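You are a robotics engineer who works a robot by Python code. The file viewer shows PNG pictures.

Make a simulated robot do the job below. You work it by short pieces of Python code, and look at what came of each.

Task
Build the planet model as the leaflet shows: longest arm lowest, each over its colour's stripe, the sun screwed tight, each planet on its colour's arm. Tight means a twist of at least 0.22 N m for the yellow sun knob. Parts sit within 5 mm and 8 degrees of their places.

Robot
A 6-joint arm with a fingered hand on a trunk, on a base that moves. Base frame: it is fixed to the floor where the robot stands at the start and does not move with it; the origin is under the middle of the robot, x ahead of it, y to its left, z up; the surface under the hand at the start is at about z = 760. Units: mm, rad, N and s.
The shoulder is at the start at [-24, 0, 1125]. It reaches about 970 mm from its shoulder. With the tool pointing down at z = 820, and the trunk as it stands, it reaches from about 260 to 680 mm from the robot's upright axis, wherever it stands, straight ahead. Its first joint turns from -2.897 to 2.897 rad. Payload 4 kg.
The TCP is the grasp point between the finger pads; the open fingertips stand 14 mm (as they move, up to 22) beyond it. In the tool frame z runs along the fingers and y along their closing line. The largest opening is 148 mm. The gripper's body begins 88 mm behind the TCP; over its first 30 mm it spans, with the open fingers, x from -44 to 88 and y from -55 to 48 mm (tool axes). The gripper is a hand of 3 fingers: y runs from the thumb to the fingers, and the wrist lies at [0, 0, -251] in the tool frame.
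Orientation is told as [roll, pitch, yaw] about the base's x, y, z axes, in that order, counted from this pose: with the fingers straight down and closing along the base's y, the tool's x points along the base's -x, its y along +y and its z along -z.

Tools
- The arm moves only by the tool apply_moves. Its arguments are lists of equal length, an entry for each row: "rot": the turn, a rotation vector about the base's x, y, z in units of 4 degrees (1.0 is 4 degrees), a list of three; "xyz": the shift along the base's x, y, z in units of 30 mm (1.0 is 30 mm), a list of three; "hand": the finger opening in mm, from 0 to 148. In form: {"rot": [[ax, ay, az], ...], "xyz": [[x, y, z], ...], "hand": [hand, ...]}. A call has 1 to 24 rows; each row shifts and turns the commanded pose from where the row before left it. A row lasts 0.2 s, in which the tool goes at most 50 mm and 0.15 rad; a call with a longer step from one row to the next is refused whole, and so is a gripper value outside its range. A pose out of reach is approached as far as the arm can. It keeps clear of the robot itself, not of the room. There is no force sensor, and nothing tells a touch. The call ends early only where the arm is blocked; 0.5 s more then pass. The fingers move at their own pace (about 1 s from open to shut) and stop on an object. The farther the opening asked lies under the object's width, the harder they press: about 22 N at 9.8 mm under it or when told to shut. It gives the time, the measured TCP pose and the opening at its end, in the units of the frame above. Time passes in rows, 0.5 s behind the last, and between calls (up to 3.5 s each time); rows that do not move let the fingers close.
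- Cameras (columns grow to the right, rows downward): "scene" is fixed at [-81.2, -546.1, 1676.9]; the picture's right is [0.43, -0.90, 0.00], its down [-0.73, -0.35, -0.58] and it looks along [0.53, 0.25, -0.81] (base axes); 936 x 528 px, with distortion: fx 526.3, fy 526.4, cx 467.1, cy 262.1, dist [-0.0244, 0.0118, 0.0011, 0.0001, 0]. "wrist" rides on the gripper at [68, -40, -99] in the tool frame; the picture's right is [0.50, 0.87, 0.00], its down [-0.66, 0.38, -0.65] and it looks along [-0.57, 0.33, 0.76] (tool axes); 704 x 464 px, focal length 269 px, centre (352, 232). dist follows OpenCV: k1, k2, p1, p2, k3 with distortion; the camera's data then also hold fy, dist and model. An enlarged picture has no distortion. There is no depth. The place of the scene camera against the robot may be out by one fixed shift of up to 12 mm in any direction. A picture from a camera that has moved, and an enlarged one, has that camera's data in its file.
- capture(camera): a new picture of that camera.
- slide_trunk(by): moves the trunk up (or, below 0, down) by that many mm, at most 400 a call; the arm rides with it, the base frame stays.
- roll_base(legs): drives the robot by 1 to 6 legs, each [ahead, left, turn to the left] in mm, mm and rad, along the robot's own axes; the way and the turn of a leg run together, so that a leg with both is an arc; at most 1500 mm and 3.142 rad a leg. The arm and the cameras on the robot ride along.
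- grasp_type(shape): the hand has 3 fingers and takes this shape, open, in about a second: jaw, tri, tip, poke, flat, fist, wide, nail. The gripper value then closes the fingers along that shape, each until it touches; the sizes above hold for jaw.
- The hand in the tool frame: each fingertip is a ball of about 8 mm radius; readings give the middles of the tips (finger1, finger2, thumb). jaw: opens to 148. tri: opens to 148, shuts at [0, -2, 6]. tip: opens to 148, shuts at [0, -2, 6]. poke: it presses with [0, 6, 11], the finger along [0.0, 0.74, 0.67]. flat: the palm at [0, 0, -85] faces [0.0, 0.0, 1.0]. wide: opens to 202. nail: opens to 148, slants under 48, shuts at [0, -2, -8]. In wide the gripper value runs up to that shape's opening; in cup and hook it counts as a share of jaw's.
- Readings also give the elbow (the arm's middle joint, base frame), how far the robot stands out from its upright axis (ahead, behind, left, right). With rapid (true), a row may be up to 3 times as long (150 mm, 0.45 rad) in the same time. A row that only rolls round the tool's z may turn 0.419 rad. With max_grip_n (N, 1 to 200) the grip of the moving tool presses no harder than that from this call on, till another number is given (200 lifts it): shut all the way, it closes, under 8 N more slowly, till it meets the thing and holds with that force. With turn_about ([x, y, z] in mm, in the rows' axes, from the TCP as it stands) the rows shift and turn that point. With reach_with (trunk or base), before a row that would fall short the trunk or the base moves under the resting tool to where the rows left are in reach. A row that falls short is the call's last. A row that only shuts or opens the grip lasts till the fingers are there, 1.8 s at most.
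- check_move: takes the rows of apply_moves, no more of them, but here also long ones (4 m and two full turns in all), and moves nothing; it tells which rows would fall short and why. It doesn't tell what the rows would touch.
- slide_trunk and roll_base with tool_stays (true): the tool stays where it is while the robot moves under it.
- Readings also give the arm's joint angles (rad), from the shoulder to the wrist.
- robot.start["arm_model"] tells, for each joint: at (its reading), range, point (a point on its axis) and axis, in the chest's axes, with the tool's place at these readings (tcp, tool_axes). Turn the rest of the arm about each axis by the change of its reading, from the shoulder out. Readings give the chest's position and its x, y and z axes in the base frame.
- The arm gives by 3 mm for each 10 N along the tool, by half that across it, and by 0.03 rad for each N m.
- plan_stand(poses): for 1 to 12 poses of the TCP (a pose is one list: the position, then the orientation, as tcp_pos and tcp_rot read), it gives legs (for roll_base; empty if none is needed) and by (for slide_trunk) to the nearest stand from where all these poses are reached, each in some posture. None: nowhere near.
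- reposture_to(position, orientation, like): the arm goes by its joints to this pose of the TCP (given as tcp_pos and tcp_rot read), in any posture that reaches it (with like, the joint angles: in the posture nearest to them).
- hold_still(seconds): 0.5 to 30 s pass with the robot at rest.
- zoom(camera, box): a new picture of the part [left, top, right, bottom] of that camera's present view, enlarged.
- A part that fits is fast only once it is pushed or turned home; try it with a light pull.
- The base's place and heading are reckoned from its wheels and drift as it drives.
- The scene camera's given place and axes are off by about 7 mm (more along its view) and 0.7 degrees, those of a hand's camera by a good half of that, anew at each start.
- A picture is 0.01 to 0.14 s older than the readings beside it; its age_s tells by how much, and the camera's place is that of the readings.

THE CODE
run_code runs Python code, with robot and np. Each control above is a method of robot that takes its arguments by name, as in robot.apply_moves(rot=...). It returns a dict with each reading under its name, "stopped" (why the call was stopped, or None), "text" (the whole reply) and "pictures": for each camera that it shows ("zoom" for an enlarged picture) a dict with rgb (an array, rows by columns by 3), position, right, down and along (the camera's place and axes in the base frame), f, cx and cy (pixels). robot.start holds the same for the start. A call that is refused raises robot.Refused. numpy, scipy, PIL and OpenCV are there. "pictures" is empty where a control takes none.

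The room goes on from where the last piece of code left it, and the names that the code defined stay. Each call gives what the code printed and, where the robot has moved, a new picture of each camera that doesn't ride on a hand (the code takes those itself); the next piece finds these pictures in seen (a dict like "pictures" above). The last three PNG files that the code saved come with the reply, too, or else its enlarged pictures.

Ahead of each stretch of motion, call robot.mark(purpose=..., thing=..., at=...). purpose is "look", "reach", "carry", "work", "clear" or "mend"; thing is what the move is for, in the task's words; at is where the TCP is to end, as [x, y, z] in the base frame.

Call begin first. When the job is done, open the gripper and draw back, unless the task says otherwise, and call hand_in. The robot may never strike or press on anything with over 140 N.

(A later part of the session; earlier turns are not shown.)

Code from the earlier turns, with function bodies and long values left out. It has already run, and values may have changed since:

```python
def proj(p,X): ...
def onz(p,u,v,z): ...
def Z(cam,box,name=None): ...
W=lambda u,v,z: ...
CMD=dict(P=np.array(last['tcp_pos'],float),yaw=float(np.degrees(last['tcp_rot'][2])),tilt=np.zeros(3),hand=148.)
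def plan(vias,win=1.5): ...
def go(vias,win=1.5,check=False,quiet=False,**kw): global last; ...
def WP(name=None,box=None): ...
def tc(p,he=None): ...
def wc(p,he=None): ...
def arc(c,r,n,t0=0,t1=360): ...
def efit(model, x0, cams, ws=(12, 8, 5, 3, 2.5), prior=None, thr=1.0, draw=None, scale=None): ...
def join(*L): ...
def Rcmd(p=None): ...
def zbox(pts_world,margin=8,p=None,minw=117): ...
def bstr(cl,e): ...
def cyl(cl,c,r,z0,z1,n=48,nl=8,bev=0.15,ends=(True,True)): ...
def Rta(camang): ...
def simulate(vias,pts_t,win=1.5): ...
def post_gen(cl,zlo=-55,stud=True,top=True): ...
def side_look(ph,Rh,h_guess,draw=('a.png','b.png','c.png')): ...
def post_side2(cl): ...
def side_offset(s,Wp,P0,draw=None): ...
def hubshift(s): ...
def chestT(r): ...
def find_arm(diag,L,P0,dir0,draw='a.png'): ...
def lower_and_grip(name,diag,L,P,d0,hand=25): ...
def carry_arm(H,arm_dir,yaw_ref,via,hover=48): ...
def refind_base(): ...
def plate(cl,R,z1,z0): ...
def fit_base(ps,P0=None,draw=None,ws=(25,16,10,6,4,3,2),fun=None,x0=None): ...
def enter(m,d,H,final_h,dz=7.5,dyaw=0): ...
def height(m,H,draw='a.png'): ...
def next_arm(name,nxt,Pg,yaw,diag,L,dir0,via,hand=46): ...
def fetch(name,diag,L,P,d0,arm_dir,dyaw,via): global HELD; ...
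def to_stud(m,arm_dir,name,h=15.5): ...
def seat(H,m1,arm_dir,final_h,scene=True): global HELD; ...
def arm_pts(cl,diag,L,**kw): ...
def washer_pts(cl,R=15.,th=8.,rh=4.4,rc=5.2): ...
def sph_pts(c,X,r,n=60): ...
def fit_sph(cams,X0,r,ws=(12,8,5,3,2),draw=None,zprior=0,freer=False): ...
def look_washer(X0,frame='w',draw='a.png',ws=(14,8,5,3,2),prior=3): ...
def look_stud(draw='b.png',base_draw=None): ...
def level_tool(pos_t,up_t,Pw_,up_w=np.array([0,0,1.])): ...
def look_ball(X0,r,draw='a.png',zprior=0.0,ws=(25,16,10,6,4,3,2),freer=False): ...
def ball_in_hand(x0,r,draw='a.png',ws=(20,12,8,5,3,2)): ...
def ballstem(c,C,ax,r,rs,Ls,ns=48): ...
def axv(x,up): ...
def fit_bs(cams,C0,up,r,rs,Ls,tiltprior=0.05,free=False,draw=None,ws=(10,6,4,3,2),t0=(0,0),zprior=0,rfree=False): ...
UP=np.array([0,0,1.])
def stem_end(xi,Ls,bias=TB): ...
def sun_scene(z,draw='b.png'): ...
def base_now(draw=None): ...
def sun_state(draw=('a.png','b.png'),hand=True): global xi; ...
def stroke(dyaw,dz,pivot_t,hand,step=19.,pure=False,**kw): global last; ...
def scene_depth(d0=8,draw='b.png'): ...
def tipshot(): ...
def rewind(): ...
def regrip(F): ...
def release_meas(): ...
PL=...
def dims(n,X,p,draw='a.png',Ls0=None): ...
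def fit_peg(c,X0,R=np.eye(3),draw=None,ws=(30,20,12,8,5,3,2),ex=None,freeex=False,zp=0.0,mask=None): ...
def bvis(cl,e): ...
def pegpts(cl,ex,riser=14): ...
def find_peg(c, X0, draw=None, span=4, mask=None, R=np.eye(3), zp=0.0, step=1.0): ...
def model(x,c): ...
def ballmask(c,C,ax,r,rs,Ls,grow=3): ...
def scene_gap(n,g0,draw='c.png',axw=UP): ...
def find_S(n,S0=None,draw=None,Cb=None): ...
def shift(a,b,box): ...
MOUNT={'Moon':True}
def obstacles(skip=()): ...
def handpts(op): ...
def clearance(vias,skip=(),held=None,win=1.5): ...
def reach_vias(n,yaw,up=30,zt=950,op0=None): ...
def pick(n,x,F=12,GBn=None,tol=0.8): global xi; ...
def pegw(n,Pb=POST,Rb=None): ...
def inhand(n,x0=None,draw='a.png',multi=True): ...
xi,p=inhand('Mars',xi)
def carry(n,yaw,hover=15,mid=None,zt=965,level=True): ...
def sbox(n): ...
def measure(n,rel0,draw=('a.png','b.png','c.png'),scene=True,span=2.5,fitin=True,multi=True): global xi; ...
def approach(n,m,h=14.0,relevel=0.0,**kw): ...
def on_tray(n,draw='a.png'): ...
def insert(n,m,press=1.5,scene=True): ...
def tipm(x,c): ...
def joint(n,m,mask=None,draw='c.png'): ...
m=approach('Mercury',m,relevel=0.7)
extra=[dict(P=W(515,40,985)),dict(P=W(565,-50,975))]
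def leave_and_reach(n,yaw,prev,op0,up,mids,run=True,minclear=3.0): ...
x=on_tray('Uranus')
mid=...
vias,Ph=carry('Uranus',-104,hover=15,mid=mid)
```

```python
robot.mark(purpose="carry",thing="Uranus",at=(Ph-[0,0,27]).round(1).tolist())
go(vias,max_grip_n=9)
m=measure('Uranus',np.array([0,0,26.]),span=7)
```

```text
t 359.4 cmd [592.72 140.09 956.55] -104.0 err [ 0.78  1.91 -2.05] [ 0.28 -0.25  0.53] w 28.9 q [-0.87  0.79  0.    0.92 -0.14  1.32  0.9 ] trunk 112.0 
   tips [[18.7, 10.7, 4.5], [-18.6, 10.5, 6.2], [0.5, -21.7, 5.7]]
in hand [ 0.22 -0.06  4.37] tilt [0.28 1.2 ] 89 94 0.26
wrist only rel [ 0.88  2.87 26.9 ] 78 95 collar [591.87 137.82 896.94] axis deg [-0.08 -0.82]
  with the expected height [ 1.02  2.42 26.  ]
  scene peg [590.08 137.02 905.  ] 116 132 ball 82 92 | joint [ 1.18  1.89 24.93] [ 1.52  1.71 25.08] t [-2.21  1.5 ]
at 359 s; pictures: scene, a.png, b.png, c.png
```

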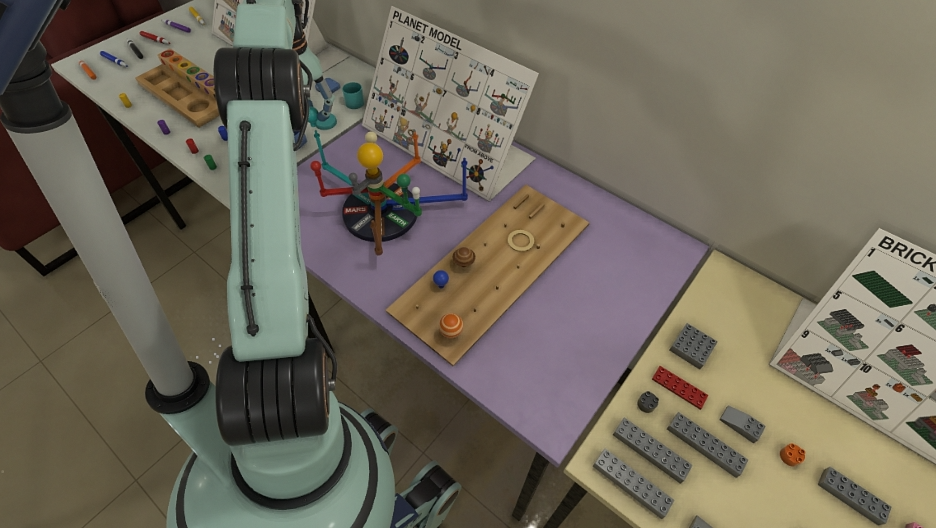

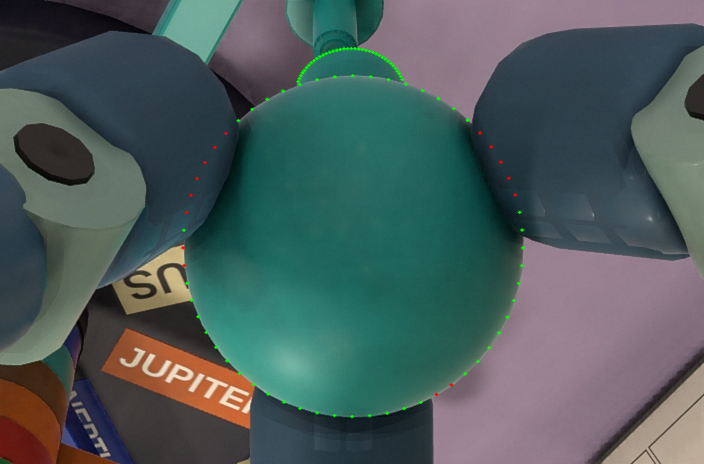

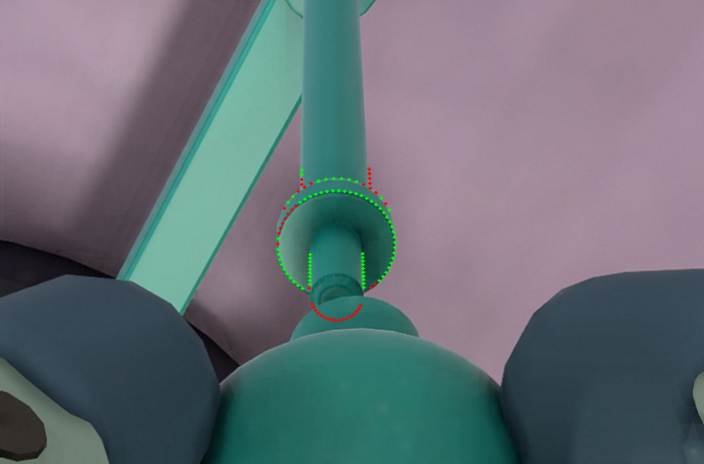

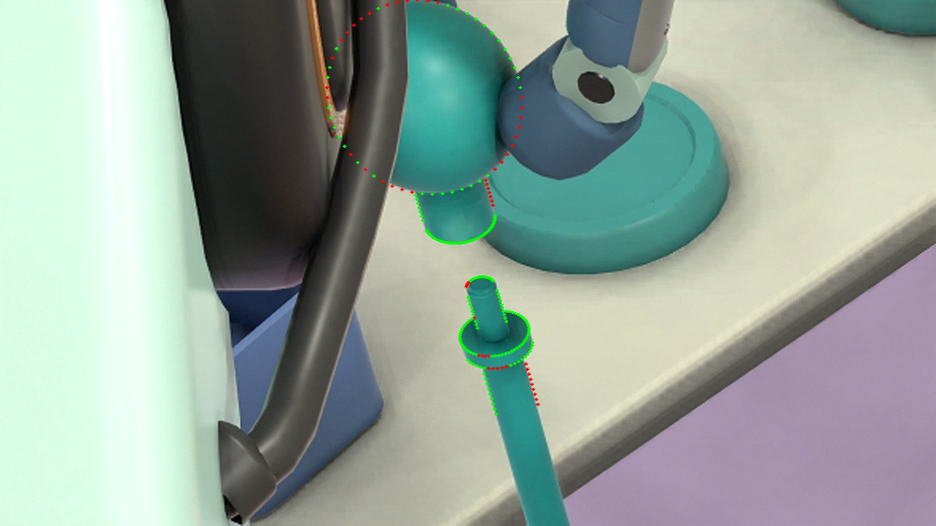

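```python
m=approach('Uranus',m,relevel=0.5); print(m['rel'])
```

```text
in hand [0.33 0.   4.28] tilt [0.4  1.13] 88 93 0.26
wrist only rel [ 0.6  -0.29 13.46] 66 73 collar [590.86 139.23 899.48] axis deg [ 0.09 -0.37]
  with the expected height [ 0.51 -0.01 14.  ]
  scene peg [590.08 137.03 905.  ] 97 114 ball 89 99 | joint [ 0.55 -0.12 13.79] [ 0.75 -0.22 13.87] t [0.38 0.2 ]
[ 0.63 -0.16 13.82]
at 360 s; pictures: scene, a.png, b.png, c.png
```

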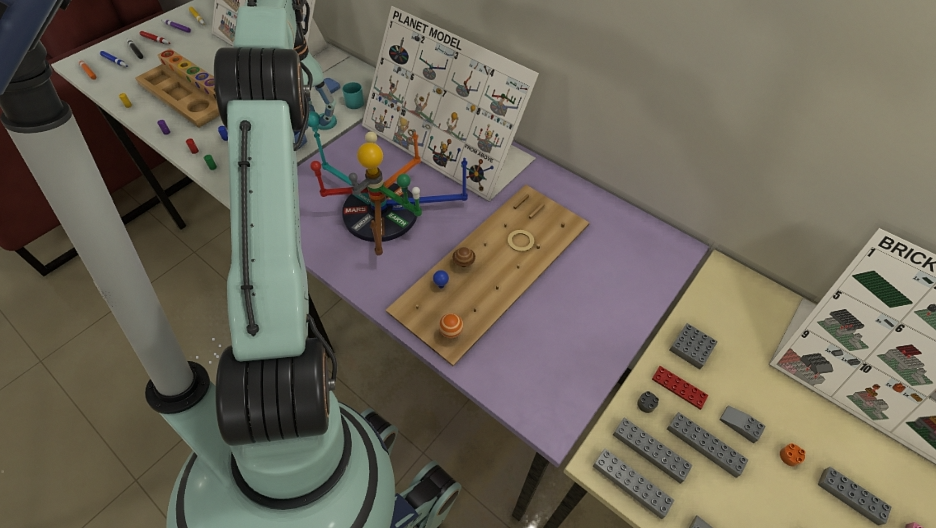

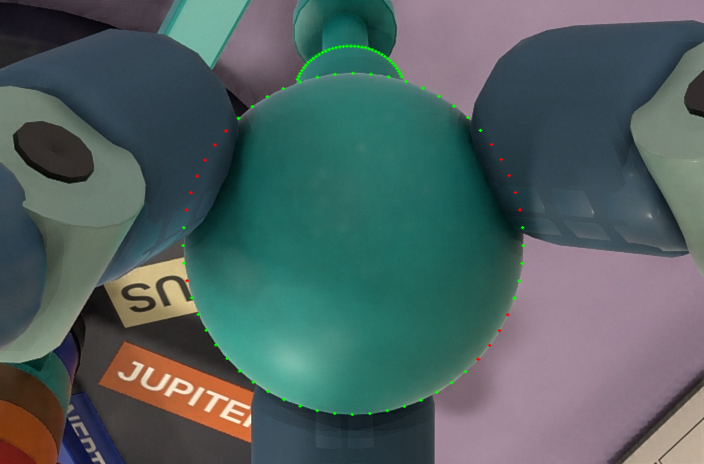

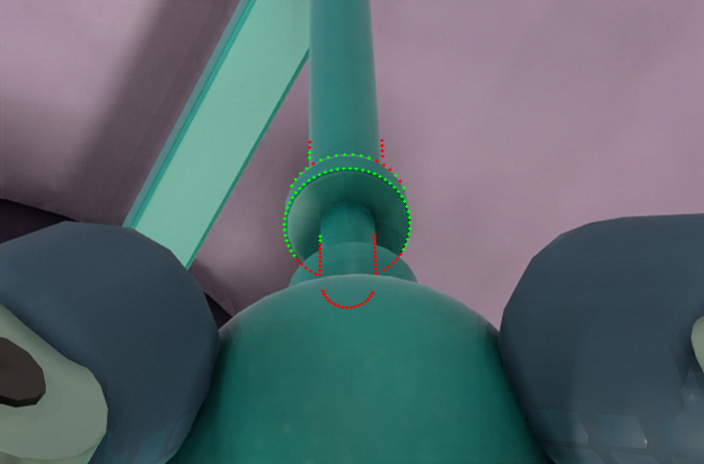

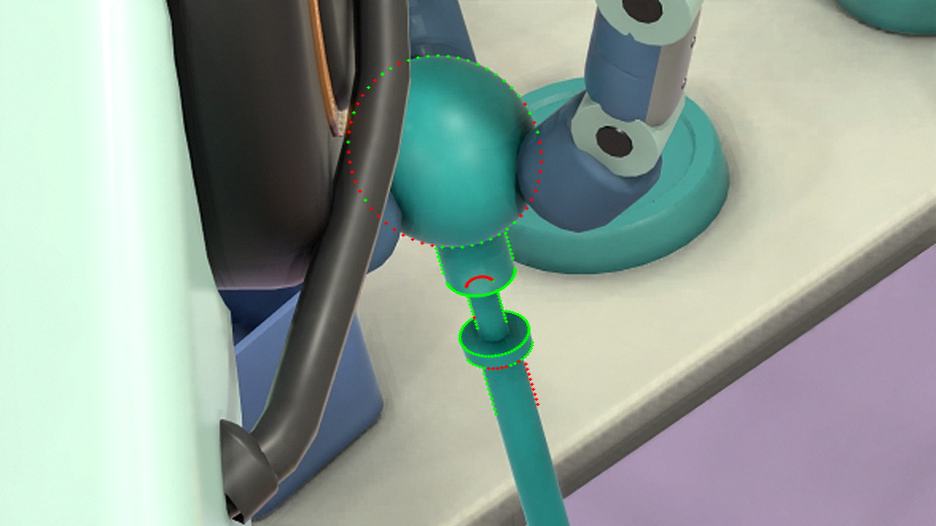

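```python
insert('Uranus',m,press=1.0)
MOUNT['Uranus']=True
mids=[W(500,170,992),W(480,40,985),W(480,-75,955)]
leave_and_reach('Neptune',-95,'Uranus',50,52,mids,run=False)
```

```text
t 361.8 cmd [590.8  138.66 930.74] -104.0 err [ 1.1   1.24 -1.64] [ 0.23 -0.48  0.42] w 28.9 q [-0.86  0.8   0.    0.97 -0.15  1.26  0.91] trunk 112.0 
   tips [[18.7, 10.7, 4.5], [-19.4, 11.0, 5.3], [-1.1, -20.9, 5.0]]
in hand [0.32 0.08 4.22] tilt [0.87 2.17] 90 96 0.22
scene gap [-0.11 -0.03] 79 87
16 rows; nearest [((np.float64(4.0), 0), 'Uranus'), ((np.float64(21.4), 6), 'sun'), ((np.float64(22.2), 15), 'Saturn'), ((np.float64(24.1), 0), 'Uranus riser'), ((np.float64(43.2), 9), 'Earth')]
at 362 s; pictures: scene, a.png, c.png
```

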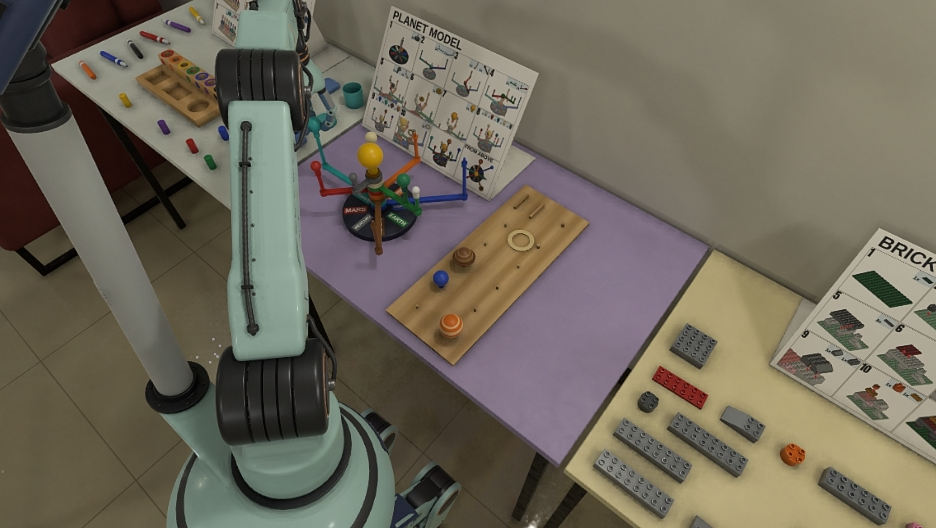

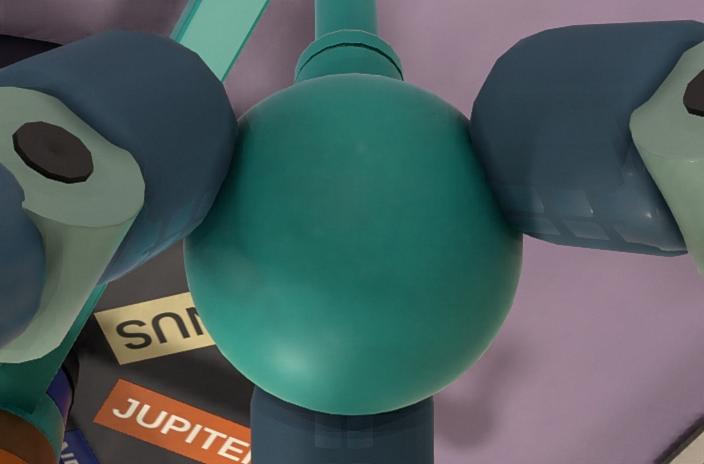

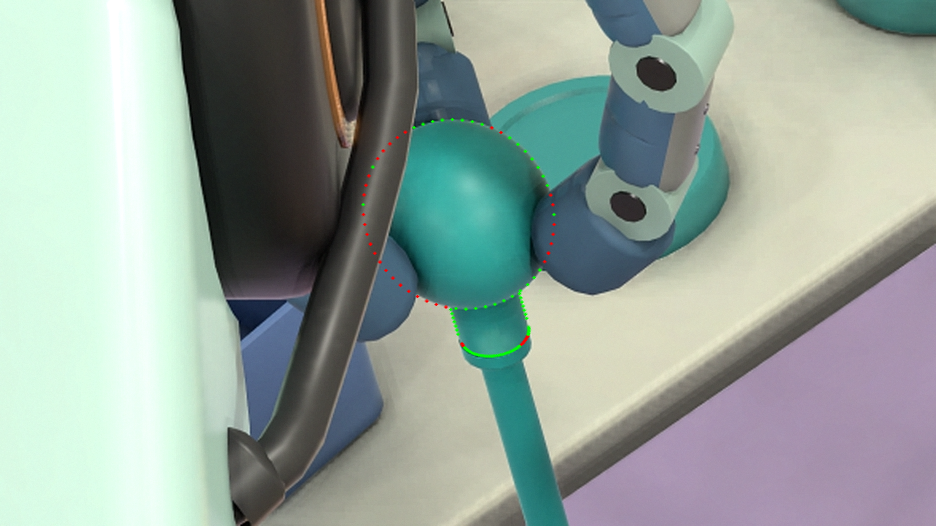

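```python
leave_and_reach('Neptune',-95,'Uranus',52,54,mids)
x=on_tray('Neptune')
```

```text
16 rows; nearest [((np.float64(5.0), 0), 'Uranus'), ((np.float64(21.0), 6), 'sun'), ((np.float64(22.2), 15), 'Saturn'), ((np.float64(25.0), 0), 'Uranus riser'), ((np.float64(43.1), 9), 'Earth')]
t 366.6 cmd [ 433.2  -246.16  818.5 ] -95.0 err [ 1.7   1.26 -1.7 ] [ 0.15 -0.3   0.18] w 51.3 q [-0.2   0.32  0.    2.22 -0.08  0.42  0.13] trunk 112.0 
   tips [[28.5, 15.6, 5.8], [-27.9, 15.8, 5.5], [0.3, -32.9, 6.4]]
ball [ 431.95 -248.01  798.68   16.  ] [ 480.25 -132.1   798.68] 60 61 med 0.28
[(92, np.float64(27.4)), (93, np.float64(27.4)), (93, np.float64(27.4)), (74, np.float64(28.5)), (77, np.float64(30.6))]
Neptune C [ 431.95 -248.01  798.67] tilt [0.   0.22] Ls 27.38 expected 27.47 bottom z 769.6 93 94 tool [-1.95 -1.09 19.83]
at 367 s; pictures: scene, a.png
```

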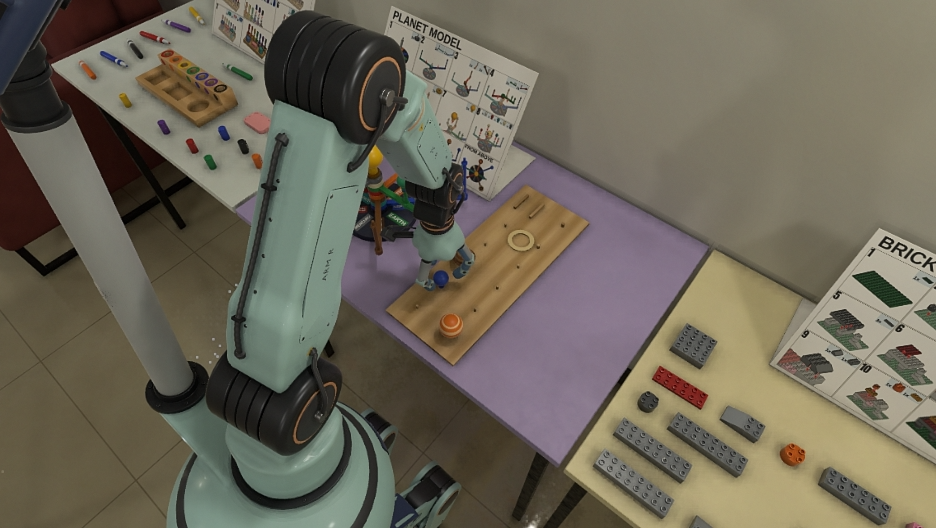

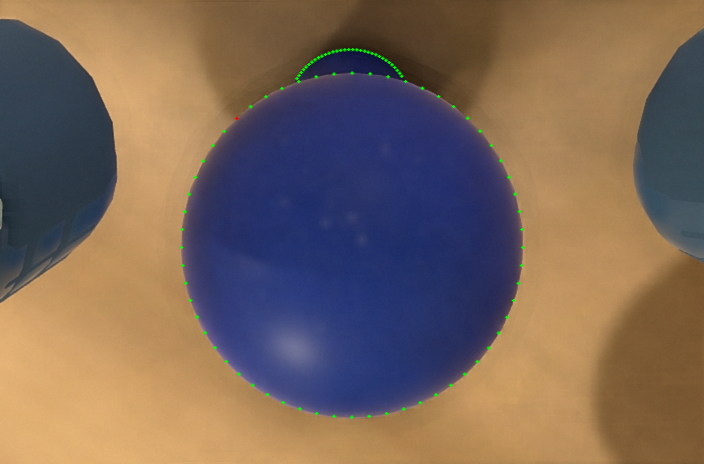

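```python
pick('Neptune',x,F=5)
mid=[dict(P=W(560,-110,935),yaw=-105),dict(P=W(660,-40,972),yaw=-120)]
vias,Ph=carry('Neptune',-124,hover=15,mid=mid); clearance(vias,skip=('Neptune',),held='Neptune'); go(vias,check=True); print(Ph,vias[-2])
```

```text
in hand [ 1.26 -0.    5.49] 52 60 med 0.38
t 369.3 cmd [ 432.45 -246.79  803.59] -95.0 err [ 2.05  0.09 -2.59] [ 0.15 -0.3   0.18] w 25.7 q [-0.19  0.35  0.    2.23 -0.09  0.38  0.13] trunk 112.0 
   tips [[17.8, 11.1, 6.2], [-19.3, 10.1, 6.1], [-0.1, -21.1, 6.1]]
in hand [ 0.15 -0.02  4.07] tilt [1.11 0.21] 93 97 0.18
11 rows; nearest [((np.float64(23.2), 0), 'Saturn'), ((np.float64(42.3), 0), 'Saturn riser'), ((np.float64(46.6), 4), 'Moon'), ((np.float64(54.3), 4), 'Moon riser'), ((np.float64(55.7), 0), 'Jupiter')]
11 rows: every row is in reach
fingertips at the last pose, as now bent (base frame): [[676.0, -179.0, 948.0], [655.0, -210.0, 948.0], [640.0, -177.0, 947.0]]
[ 655.45 -189.    955.25] {'P': array([ 655.45, -189.  ,  962.25]), 'yaw': -124, 'tilt': array([-0.8, -0.8,  0. ])}
at 369 s; pictures: scene, a.png
```

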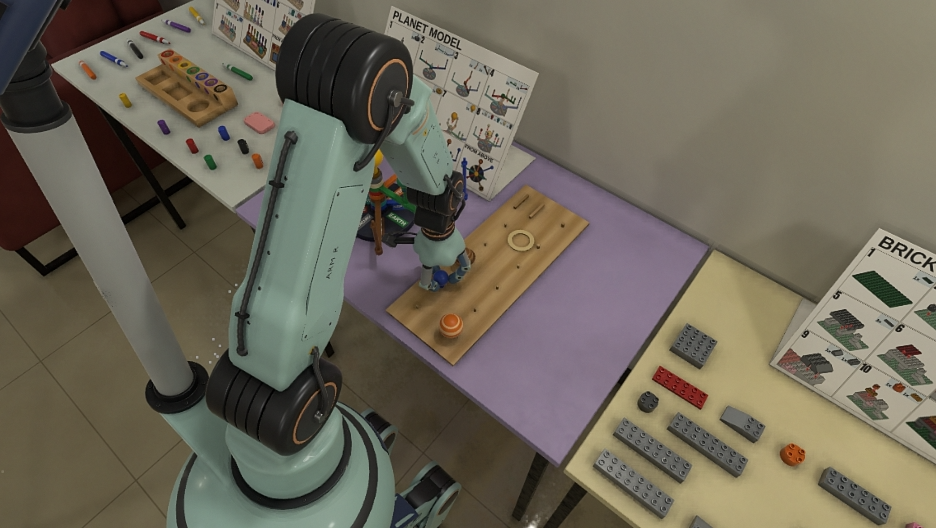

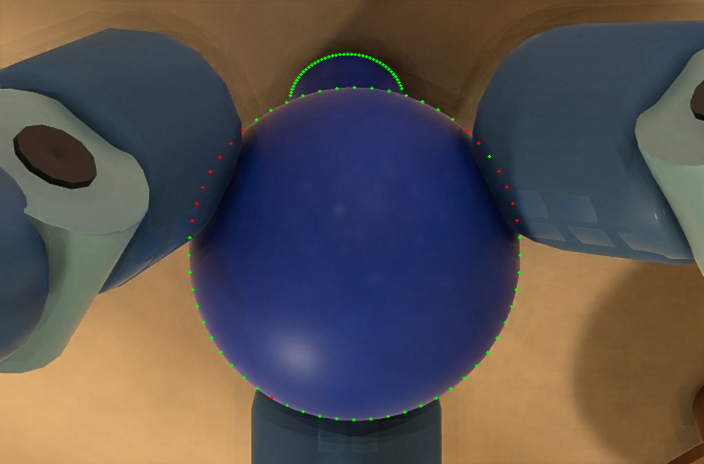

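```python
robot.mark(purpose="carry",thing="Neptune",at=(Ph-[0,0,27]).round(1).tolist())
go(vias,max_grip_n=9)
m=measure('Neptune',np.array([0,0,27.]),span=7)
```

```text
t 372.0 cmd [ 655.45 -189.    955.25] -124.0 err [ 0.95  0.5  -0.65] [ 0.22 -0.26  0.7 ] w 26.4 q [-0.32  0.56  0.    1.26 -0.07  1.14  0.7 ] trunk 112.0 
   tips [[17.8, 11.1, 6.2], [-18.4, 9.2, 5.3], [0.5, -20.5, 5.9]]
in hand [0.26 0.22 3.58] tilt [1.13 0.16] 93 98 0.2
wrist only rel [-0.53  0.25 24.96] 92 102 collar [ 656.34 -189.22  899.33] axis deg [0.05 0.03]
  with the expected height [-0.52  1.32 27.  ]
  scene peg [ 650.46 -193.88  905.  ] 117 135 ball 90 97 | joint [-0.53  0.67 25.75] [-0.3   0.44 25.87] t [0.89 1.67]
at 372 s; pictures: scene, a.png, b.png, c.png
```

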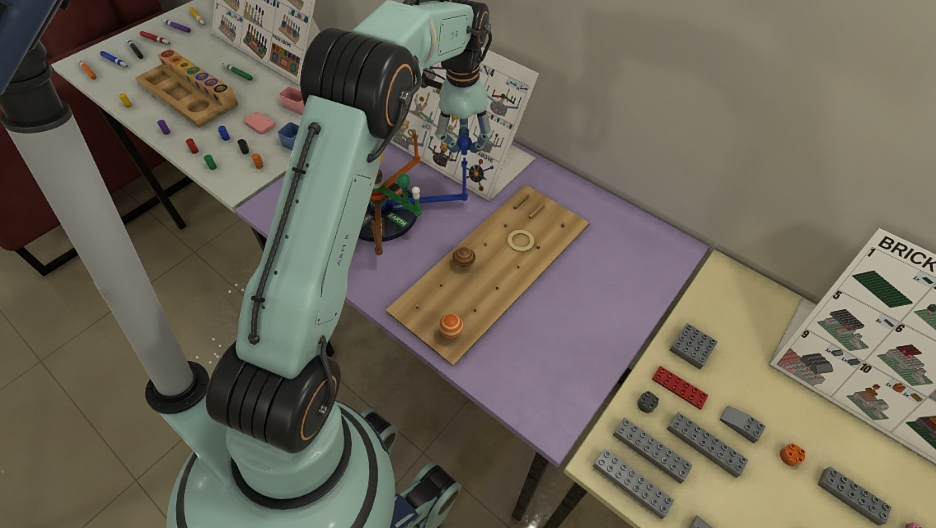

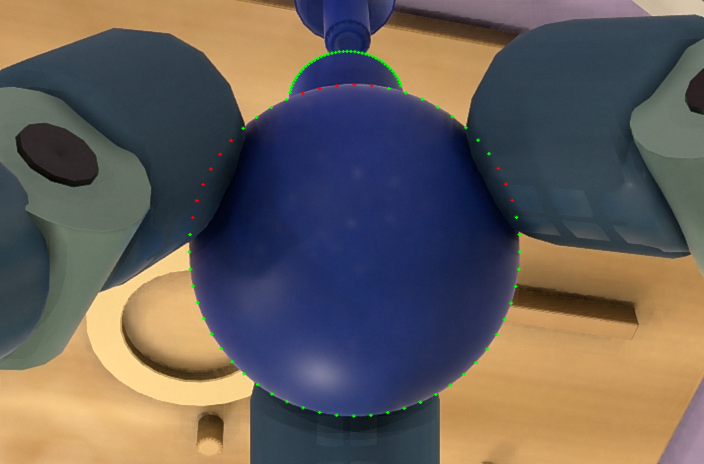

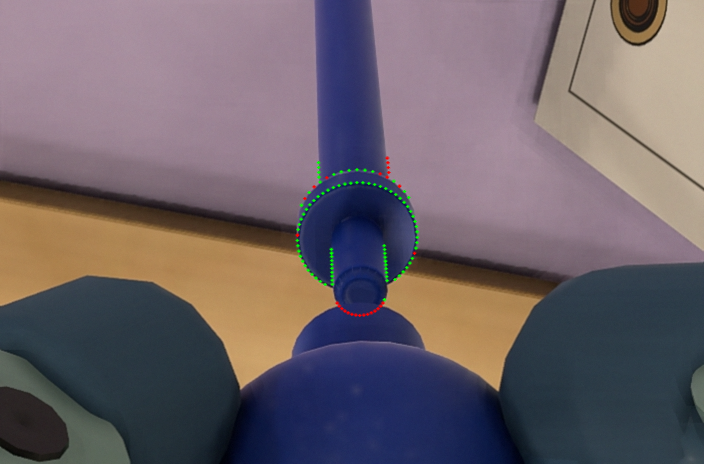

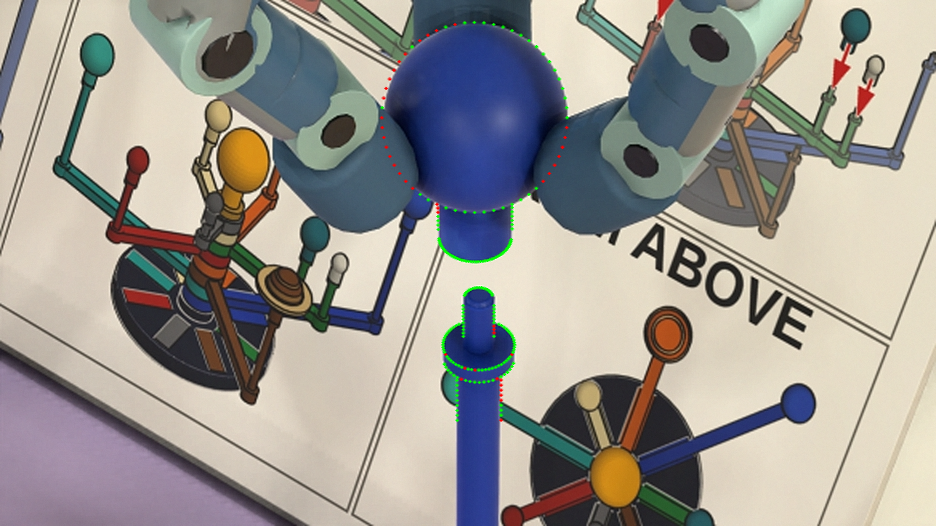

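```python
m=approach('Neptune',m); print(m['rel'])
```

```text
in hand [0.18 0.24 3.67] tilt [1.2  0.32] 94 99 0.18
wrist only rel [-0.13  0.26 13.41] 63 71 collar [ 656.36 -189.81  899.  ] axis deg [ 0.02 -0.14]
  with the expected height [-0.13  0.6  14.  ]
  scene peg [ 650.48 -193.85  905.  ] 92 111 ball 83 94 | joint [-0.13  0.45 13.75] [-0.01  0.34 13.81] t [0.39 0.27]
[-0.08  0.41 13.78]
at 373 s; pictures: scene, a.png, b.png, c.png
```

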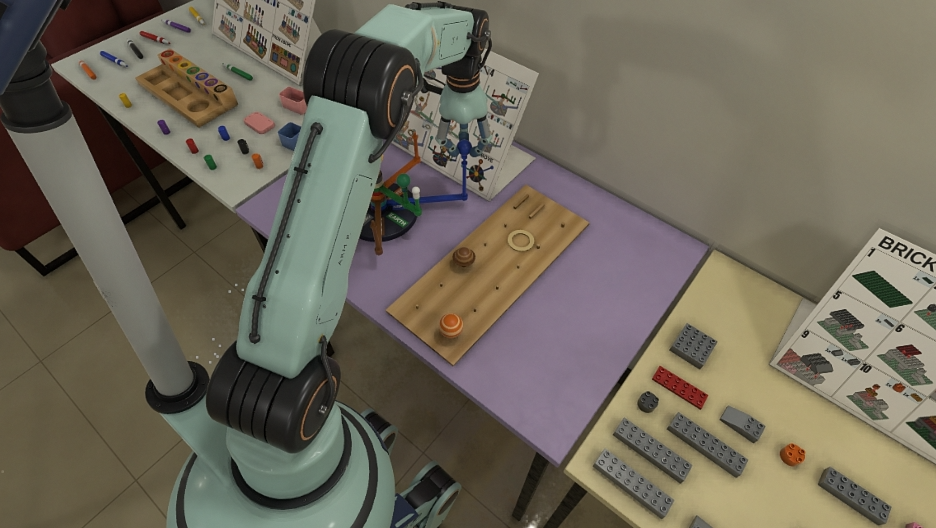

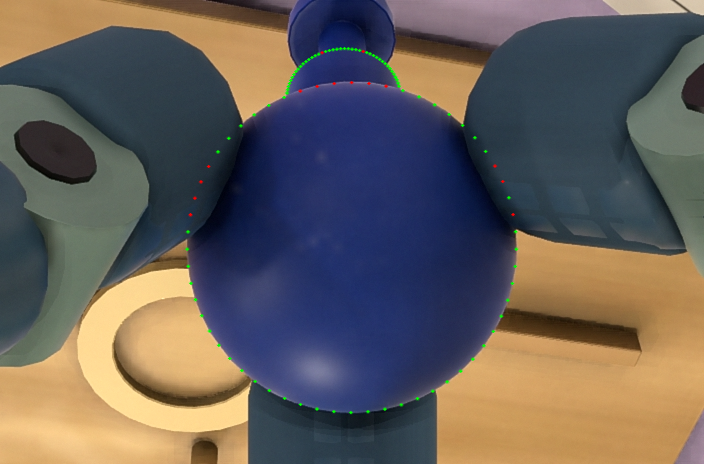

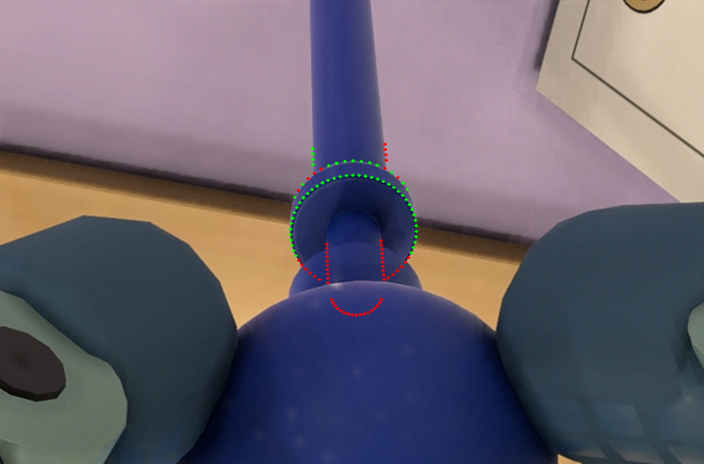

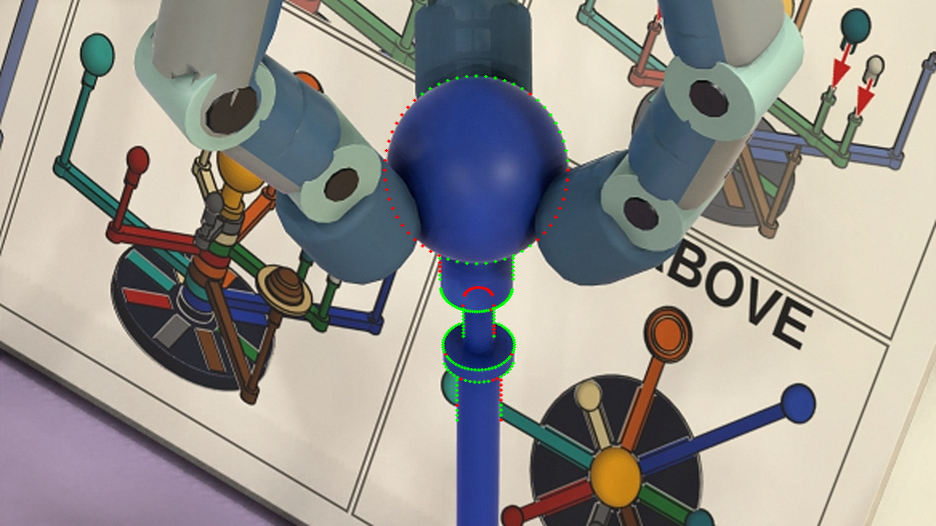

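```python
insert('Neptune',m,press=1.0)
MOUNT['Neptune']=True
zS=Z('scene',[446,240,482,274],'b.png')
mids=[W(600,-95,955)]
leave_and_reach('Saturn',-95,'Neptune',50,46,mids,run=False)
```

```text
t 374.2 cmd [ 655.97 -189.98  928.67] -124.0 err [ 1.43  0.28 -1.57] [ 0.32 -0.32  0.7 ] w 26.4 q [-0.32  0.58  0.    1.29 -0.08  1.08  0.7 ] trunk 112.0 
   tips [[17.8, 11.1, 6.2], [-18.4, 9.2, 5.3], [0.5, -20.5, 5.9]]
in hand [0.22 0.24 3.5 ] tilt [2.22 0.89] 89 97 0.24
scene gap [ 0.42 -0.49] 78 86
10 rows; nearest [((np.float64(6.5), 0), 'Neptune'), ((np.float64(24.2), 0), 'Neptune riser'), ((np.float64(44.9), 9), 'Moon'), ((np.float64(51.2), 9), 'Moon riser'), ((np.float64(64.7), 9), 'Earth')]
at 374 s; pictures: scene, a.png, c.png, b.png
```

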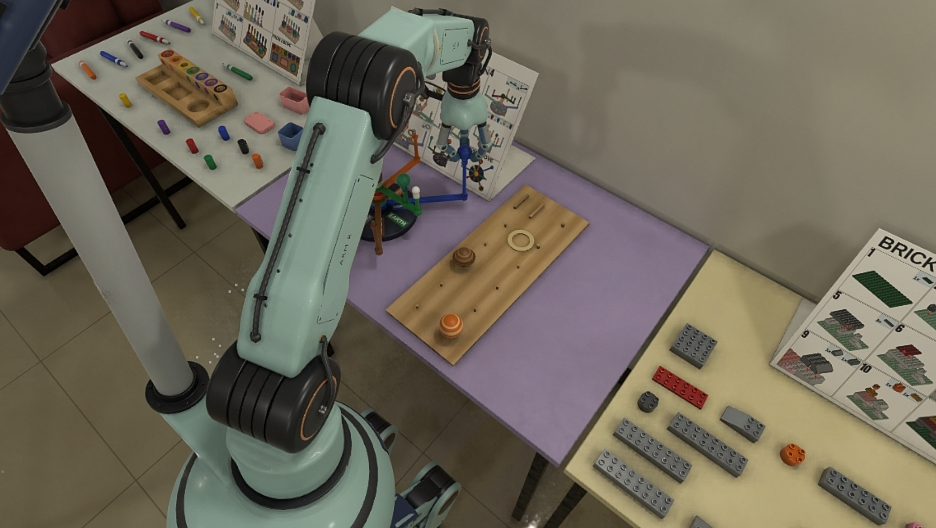

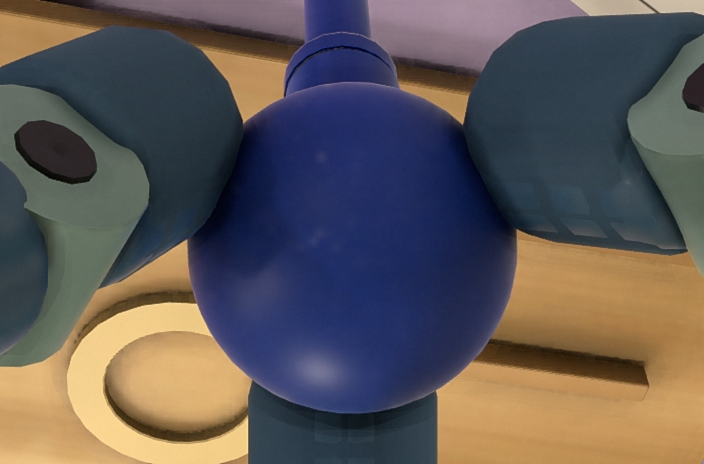

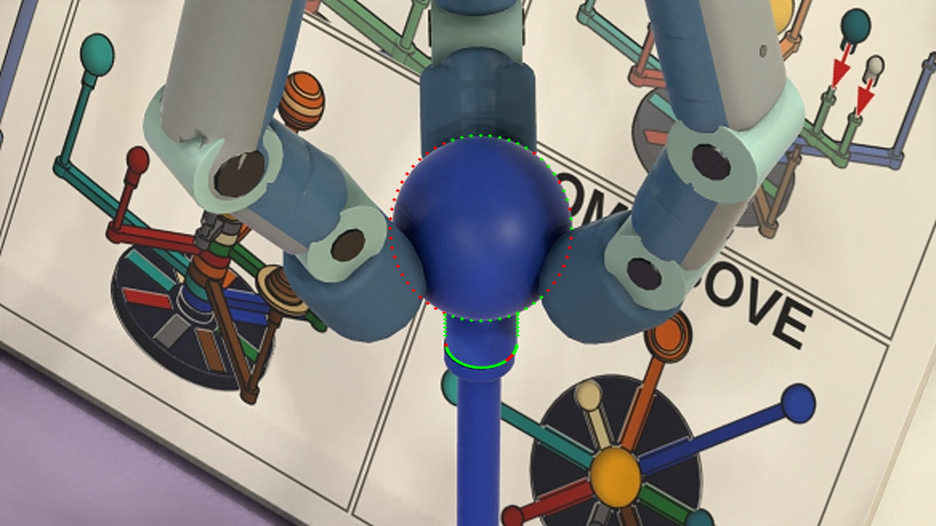

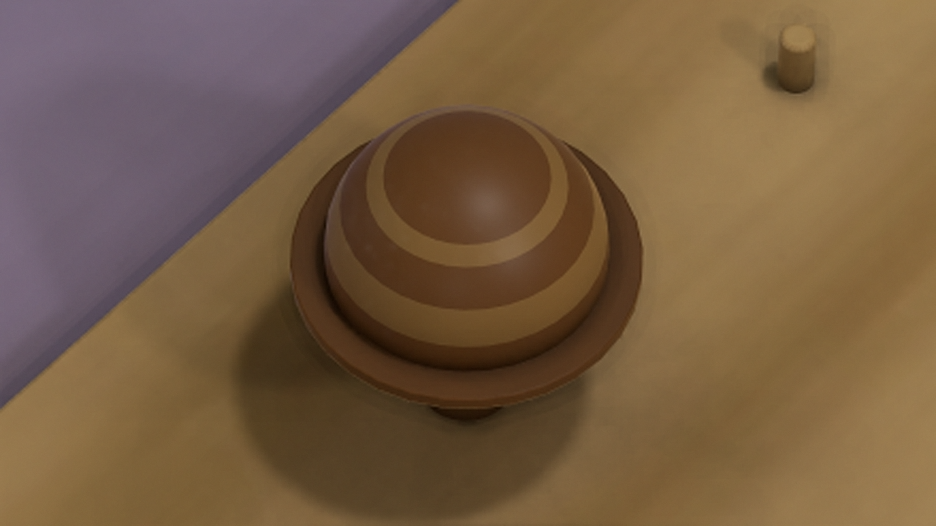

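```python
def frame(ax):
    a=np.cross(ax,[0.3,1,0.1]); a/=np.linalg.norm(a); return np.c_[a,np.cross(ax,a),ax]
def banded(c,C,ax,r,hs,fl=None,Ls=None,nb=48):
    R=frame(ax); cl=R.T@(c['position']-C); out=[]
    def hid_ball(P,m=0.25):
        d=cl-P; L=np.linalg.norm(d,axis=1); d=d/L[:,None]; t=-(P*d).sum(1); return (t>0)&(np.linalg.norm(P+d*t[:,None],axis=1)<r+m)
    def hid_fl(P):
        if fl is None: return np.zeros(len(P),bool)
        o=np.zeros(len(P),bool)
        for z in (fl[1],fl[1]-fl[2]):
            t=(z-P[:,2])/(cl[2]-P[:,2]); Q=P+(cl-P)*t[:,None]; o|=(t>0)&(np.hypot(Q[:,0],Q[:,1])<fl[0]+0.3)
        return o
    P,T,_=sph_pts(c,C,r); P=(P-C)@R; T=T@R; out.append((P,T,~hid_fl(P)))
    for h in hs:
        P,T=arc([0,0,h],np.sqrt(max(r*r-h*h,1)),nb); d=cl-P; d/=np.linalg.norm(d,axis=1)[:,None]; out.append((P,T,((P*d).sum(1)/r>0.3)&~hid_fl(P)))
    if fl is not None:
        P,T,v=cyl(cl,(0,0),fl[0],fl[1]-fl[2],fl[1],72,2,bev=0.05); out.append((P,T,v&~hid_ball(P)))
    if Ls is not None:
        P,T,v=cyl(cl,(0,0),6.5,-Ls,-np.sqrt(r*r-42.25),96,10,bev=0.1,ends=(True,False)); out.append((P,T,v&~hid_ball(P)&~hid_fl(P)))
    P,T,v=join(*out); return P@R.T+C,T@R.T,v
c=dict(zS); C0=onz(c,467,247,799.); s=c['f']/np.linalg.norm(C0-c['position']); print(C0,s,143/s,176/s)
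def hof(py,C,r):
    hs=np.linspace(-r*0.6,r*0.99,400); az=(c['position']-C)*[1,1,0]; az/=np.linalg.norm(az); P=C+np.outer(np.sqrt(r*r-hs**2),az)+np.outer(hs,UP); return hs[np.argmin(abs(proj(c,P)[:,1]-py))]
r0=143/s; hs0=[hof(y,C0,r0) for y in (244,267,309,346)]; print(hs0,hof(369,C0,r0))
model=lambda x,c: banded(c,np.r_[x[:2],799.],UP,x[2],x[3:7],x[7:10],x[10])
x,info=efit(model,np.r_[C0[:2],r0,hs0,176/s,-2,2,30.5],[c],ws=(8,5,3,2),draw=['a.png'],thr=0.4); print(x,info)
```

```text
[ 500.68 -263.63  799.  ] 7.46491346370114 19.156283685718698 23.576964536269166
[np.float64(15.60588975449339), np.float64(13.621125926003138), np.float64(9.040901706410246), np.float64(3.3919585022456804)] -1.5699510689799538
code174:19: RuntimeWarning: invalid value encountered in sqrt
  P,T,v=cyl(cl,(0,0),6.5,-Ls,-np.sqrt(r*r-42.25),96,10,bev=0.1,ends=(True,False)); out.append((P,T,v&~hid_ball(P)&~hid_fl(P)))
[ 500.49 -263.8    19.18   15.67   13.77    9.08    3.49   23.88   -2.23    1.08   28.71] {'n': 200, 'inl': 178, 'med': 0.25775516201198423, 'sd': array([nan, nan, nan, nan, nan, nan, nan, nan, nan, nan, nan])}
at 374 s; pictures: a.png
```

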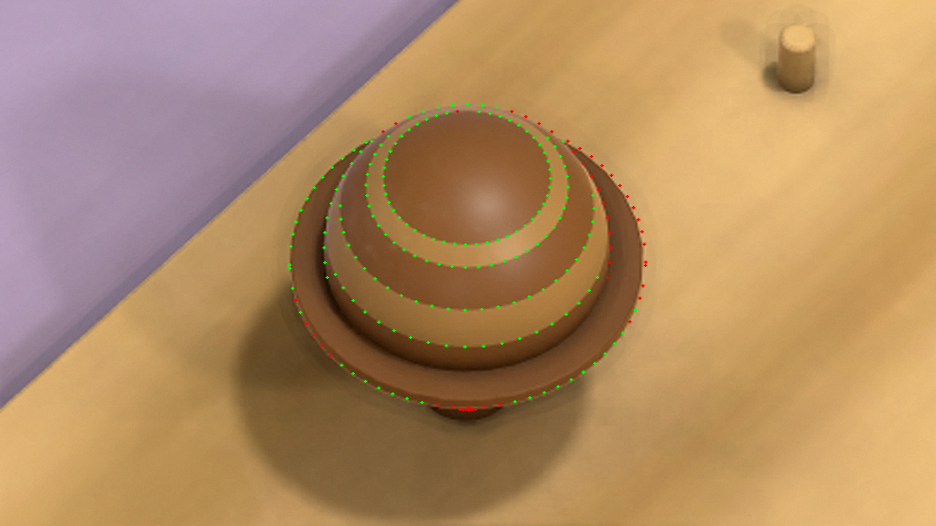

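```python
PL['Saturn']['r']=23.5
leave_and_reach('Saturn',-95,'Neptune',50,46,mids)
PL['Saturn']['r']=19
C=PL['Saturn']['C']+[-0.8,-1.8,2.5]
p=WP('b.png',zbox(arc(C,24,24)[0],margin=14)); c=wc(p); pS=p
SAT=dict(r=19.1,hs=np.array([15.6,13.7,9.05,3.48]),fl=np.array([23.55,-1.6,2.0]))
model=lambda x,c: banded(c,x[:3],UP,SAT['r'],SAT['hs'],SAT['fl'])
res=[efit(model,C+o,[c],ws=(25,16,10,6,4,3,2),thr=0.5) for o in ([0,0,0],[0,2,0],[0,-2,0],[2,0,0],[-2,0,0])]
print([(r_[0].round(1),r_[1]['inl']) for r_ in res]); x=max(res,key=lambda q:q[1]['inl'])[0]
model2=lambda x,c: banded(c,x[:3],axv(x[3:5],UP),19.1,x[5:9],x[9:12])
x2,info=efit(model2,np.r_[x,0,0,SAT['hs'],SAT['fl']],[c],ws=(4,3,2),thr=0.5,draw=['a.png'],prior=lambda x:np.r_[x[3:5]*0.5,(x[11]-2)*2]); print(x2,info)
```

```text
10 rows; nearest [((np.float64(6.5), 0), 'Neptune'), ((np.float64(24.2), 0), 'Neptune riser'), ((np.float64(44.9), 9), 'Moon'), ((np.float64(49.8), 8), 'Moon riser'), ((np.float64(64.7), 9), 'Earth')]
t 377.8 cmd [ 500.73 -264.64  823.5 ] -95.0 err [-0.63  1.34 -2.1 ] [ 0.19 -0.42  0.29] w 64.8 q [-0.16  0.41  0.    1.99 -0.04  0.56  0.04] trunk 112.0 
   tips [[34.6, 19.6, 5.8], [-34.8, 20.3, 5.6], [-0.1, -39.5, 5.6]]
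[(array([ 500.6, -265.4,  801.9]), 170), (array([ 500.6, -265.4,  801.9]), 170), (array([ 500.6, -265.4,  801.9]), 170), (array([ 500.6, -265.4,  801.9]), 170), (array([ 500.6, -265.4,  801.9]), 170)]
[ 500.77 -265.86  801.37   -0.41    0.36   15.54   13.63    8.91    3.3    23.58   -1.76    2.08] {'n': 199, 'inl': 194, 'med': 0.1382482226003268, 'sd': array([0.05, 0.09, 0.12, 0.08, 0.06, 0.01, 0.02, 0.04, 0.07, 0.04, 0.1 , 0.14])}
at 378 s; pictures: scene, b.png, a.png
```

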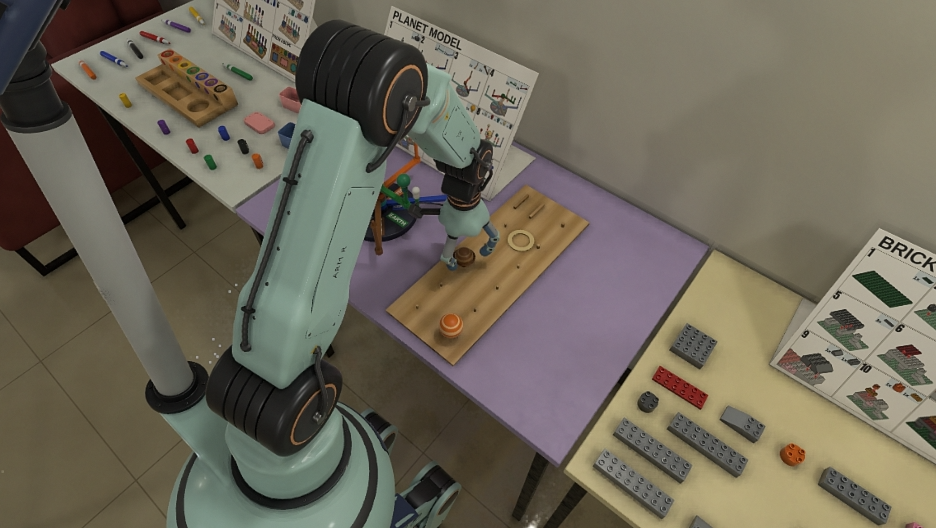

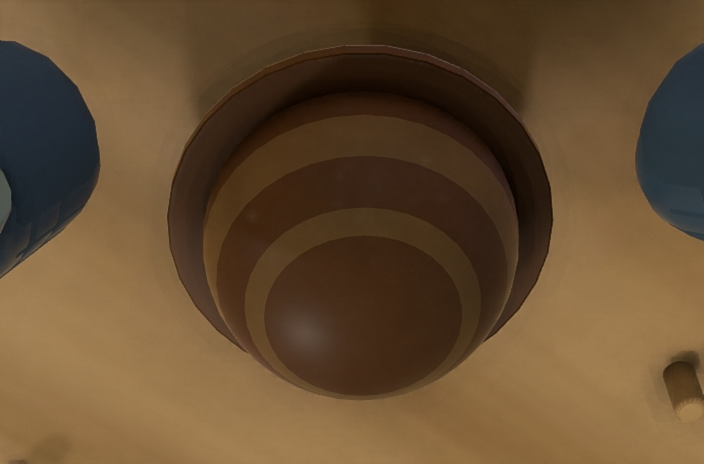

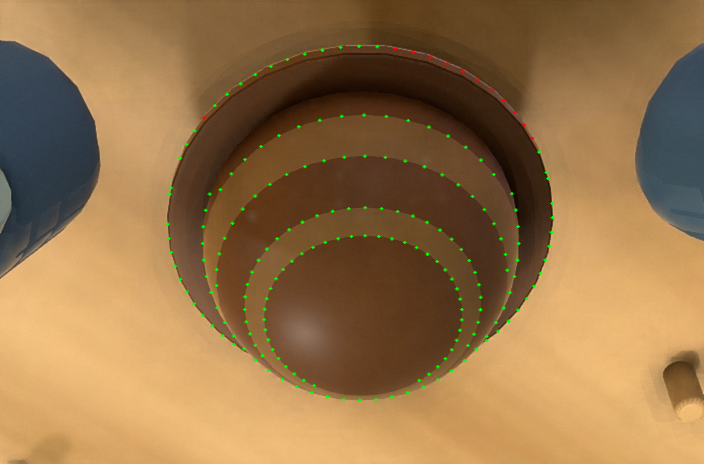

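```python
SAT.update(hs=x2[5:9].copy(),fl=x2[9:12].copy()); PL['Saturn'].update(band=SAT,Ls=30.8,rs=6.5,rg=23.5)
_ballstem_inhand=inhand
def pmodel(n,c,C,ax,stem=True):
    d=PL[n]
    if 'band' in d: b=d['band']; return banded(c,C,ax,b['r'],b['hs'],b.get('fl'),d['Ls'] if stem else None)
    return ballstem(c,C,ax,d['r'],d['rs'],d['Ls'])
def inhand(n,x0=None,draw='a.png',multi=True):
    d=PL[n]
    if 'band' not in d: return _ballstem_inhand(n,x0,draw,multi)
    c=tc(dict(f=269.3,cx=352.,cy=232.,rgb=None)); a=proj(c,np.vstack([arc(x0[:3],d['rg']+1,24)[0],sph_pts(c,np.array(x0[:3]),d['r'])[0]])); ce=(a.max(0)+a.min(0))/2; w=max(117,(a[:,1].max()-a[:,1].min()+16)*704/464); h=w*464/704
    p=WP(None,[ce[0]-w/2,ce[1]-h/2,ce[0]+w/2,ce[1]+h/2]); c=tc(p)
    model=lambda x,c: pmodel(n,c,x[:3],axv(x[3:5],-UP),stem=False)
    res=[efit(model,np.array(x0[:5])+np.r_[o,0,0],[c],ws=(16,10,6,4,3,2),thr=0.5) for o in ([0,0,0],[1,-0.6,0],[-1,0.6,0])]
    x=max(res,key=lambda q:q[1]['inl'])[0]; x,info=efit(model,x,[c],ws=(2,),thr=0.5,draw=[draw])
    print('in hand',x[:3],'tilt',x[3:5],info['inl'],info['n'],round(info['med'],2)); return x,p
def pickb(n,C,g,F=5,tol=0.8):
    global xi
    r=PL[n]['rg']; Pg=C-Rcmd()@g
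    robot.mark(purpose="reach",thing=n,at=Pg.round(1).tolist())
    go([dict(P=Pg,hand=2*r+9,n=2)],win=0.8,quiet=True)
    b,pb=inhand(n,np.r_[g,0,0],'b.png'); e=b[:3]-g
    if np.linalg.norm(e)>4: print('off!',e); return False
    if np.linalg.norm(e[:2])>tol or abs(e[2])>1.2: go([dict(d=Rcmd()@e,hand=2*r+4,n=1)],win=0.3,max_grip_n=F,quiet=True)
    go([dict(hand=0,n=0.01)],win=0.5,max_grip_n=F)
    xi,p=inhand(n,np.r_[g,0,0]); return True
pickb('Saturn',x2[:3],np.array([0.1,-0.4,2.5]))
Z('scene',[440,232,488,278],'c.png');
```

```text
in hand [ 0.29 -1.37  2.82] tilt [ 0.33 -0.4 ] 182 184 0.16
t 380.9 cmd [ 500.22 -265.72  803.55] -95.0 err [-0.12  1.12 -2.65] [ 0.19 -0.42  0.29] w 42.3 q [-0.15  0.45  0.    2.   -0.04  0.51  0.04] trunk 112.0 
   tips [[25.6, 14.9, 6.2], [-24.7, 14.4, 6.0], [0.2, -29.3, 5.4]]
in hand [ 0.05 -0.16  2.42] tilt [ 0.15 -0.6 ] 176 182 0.18
at 381 s; pictures: scene, b.png, a.png, c.png
```

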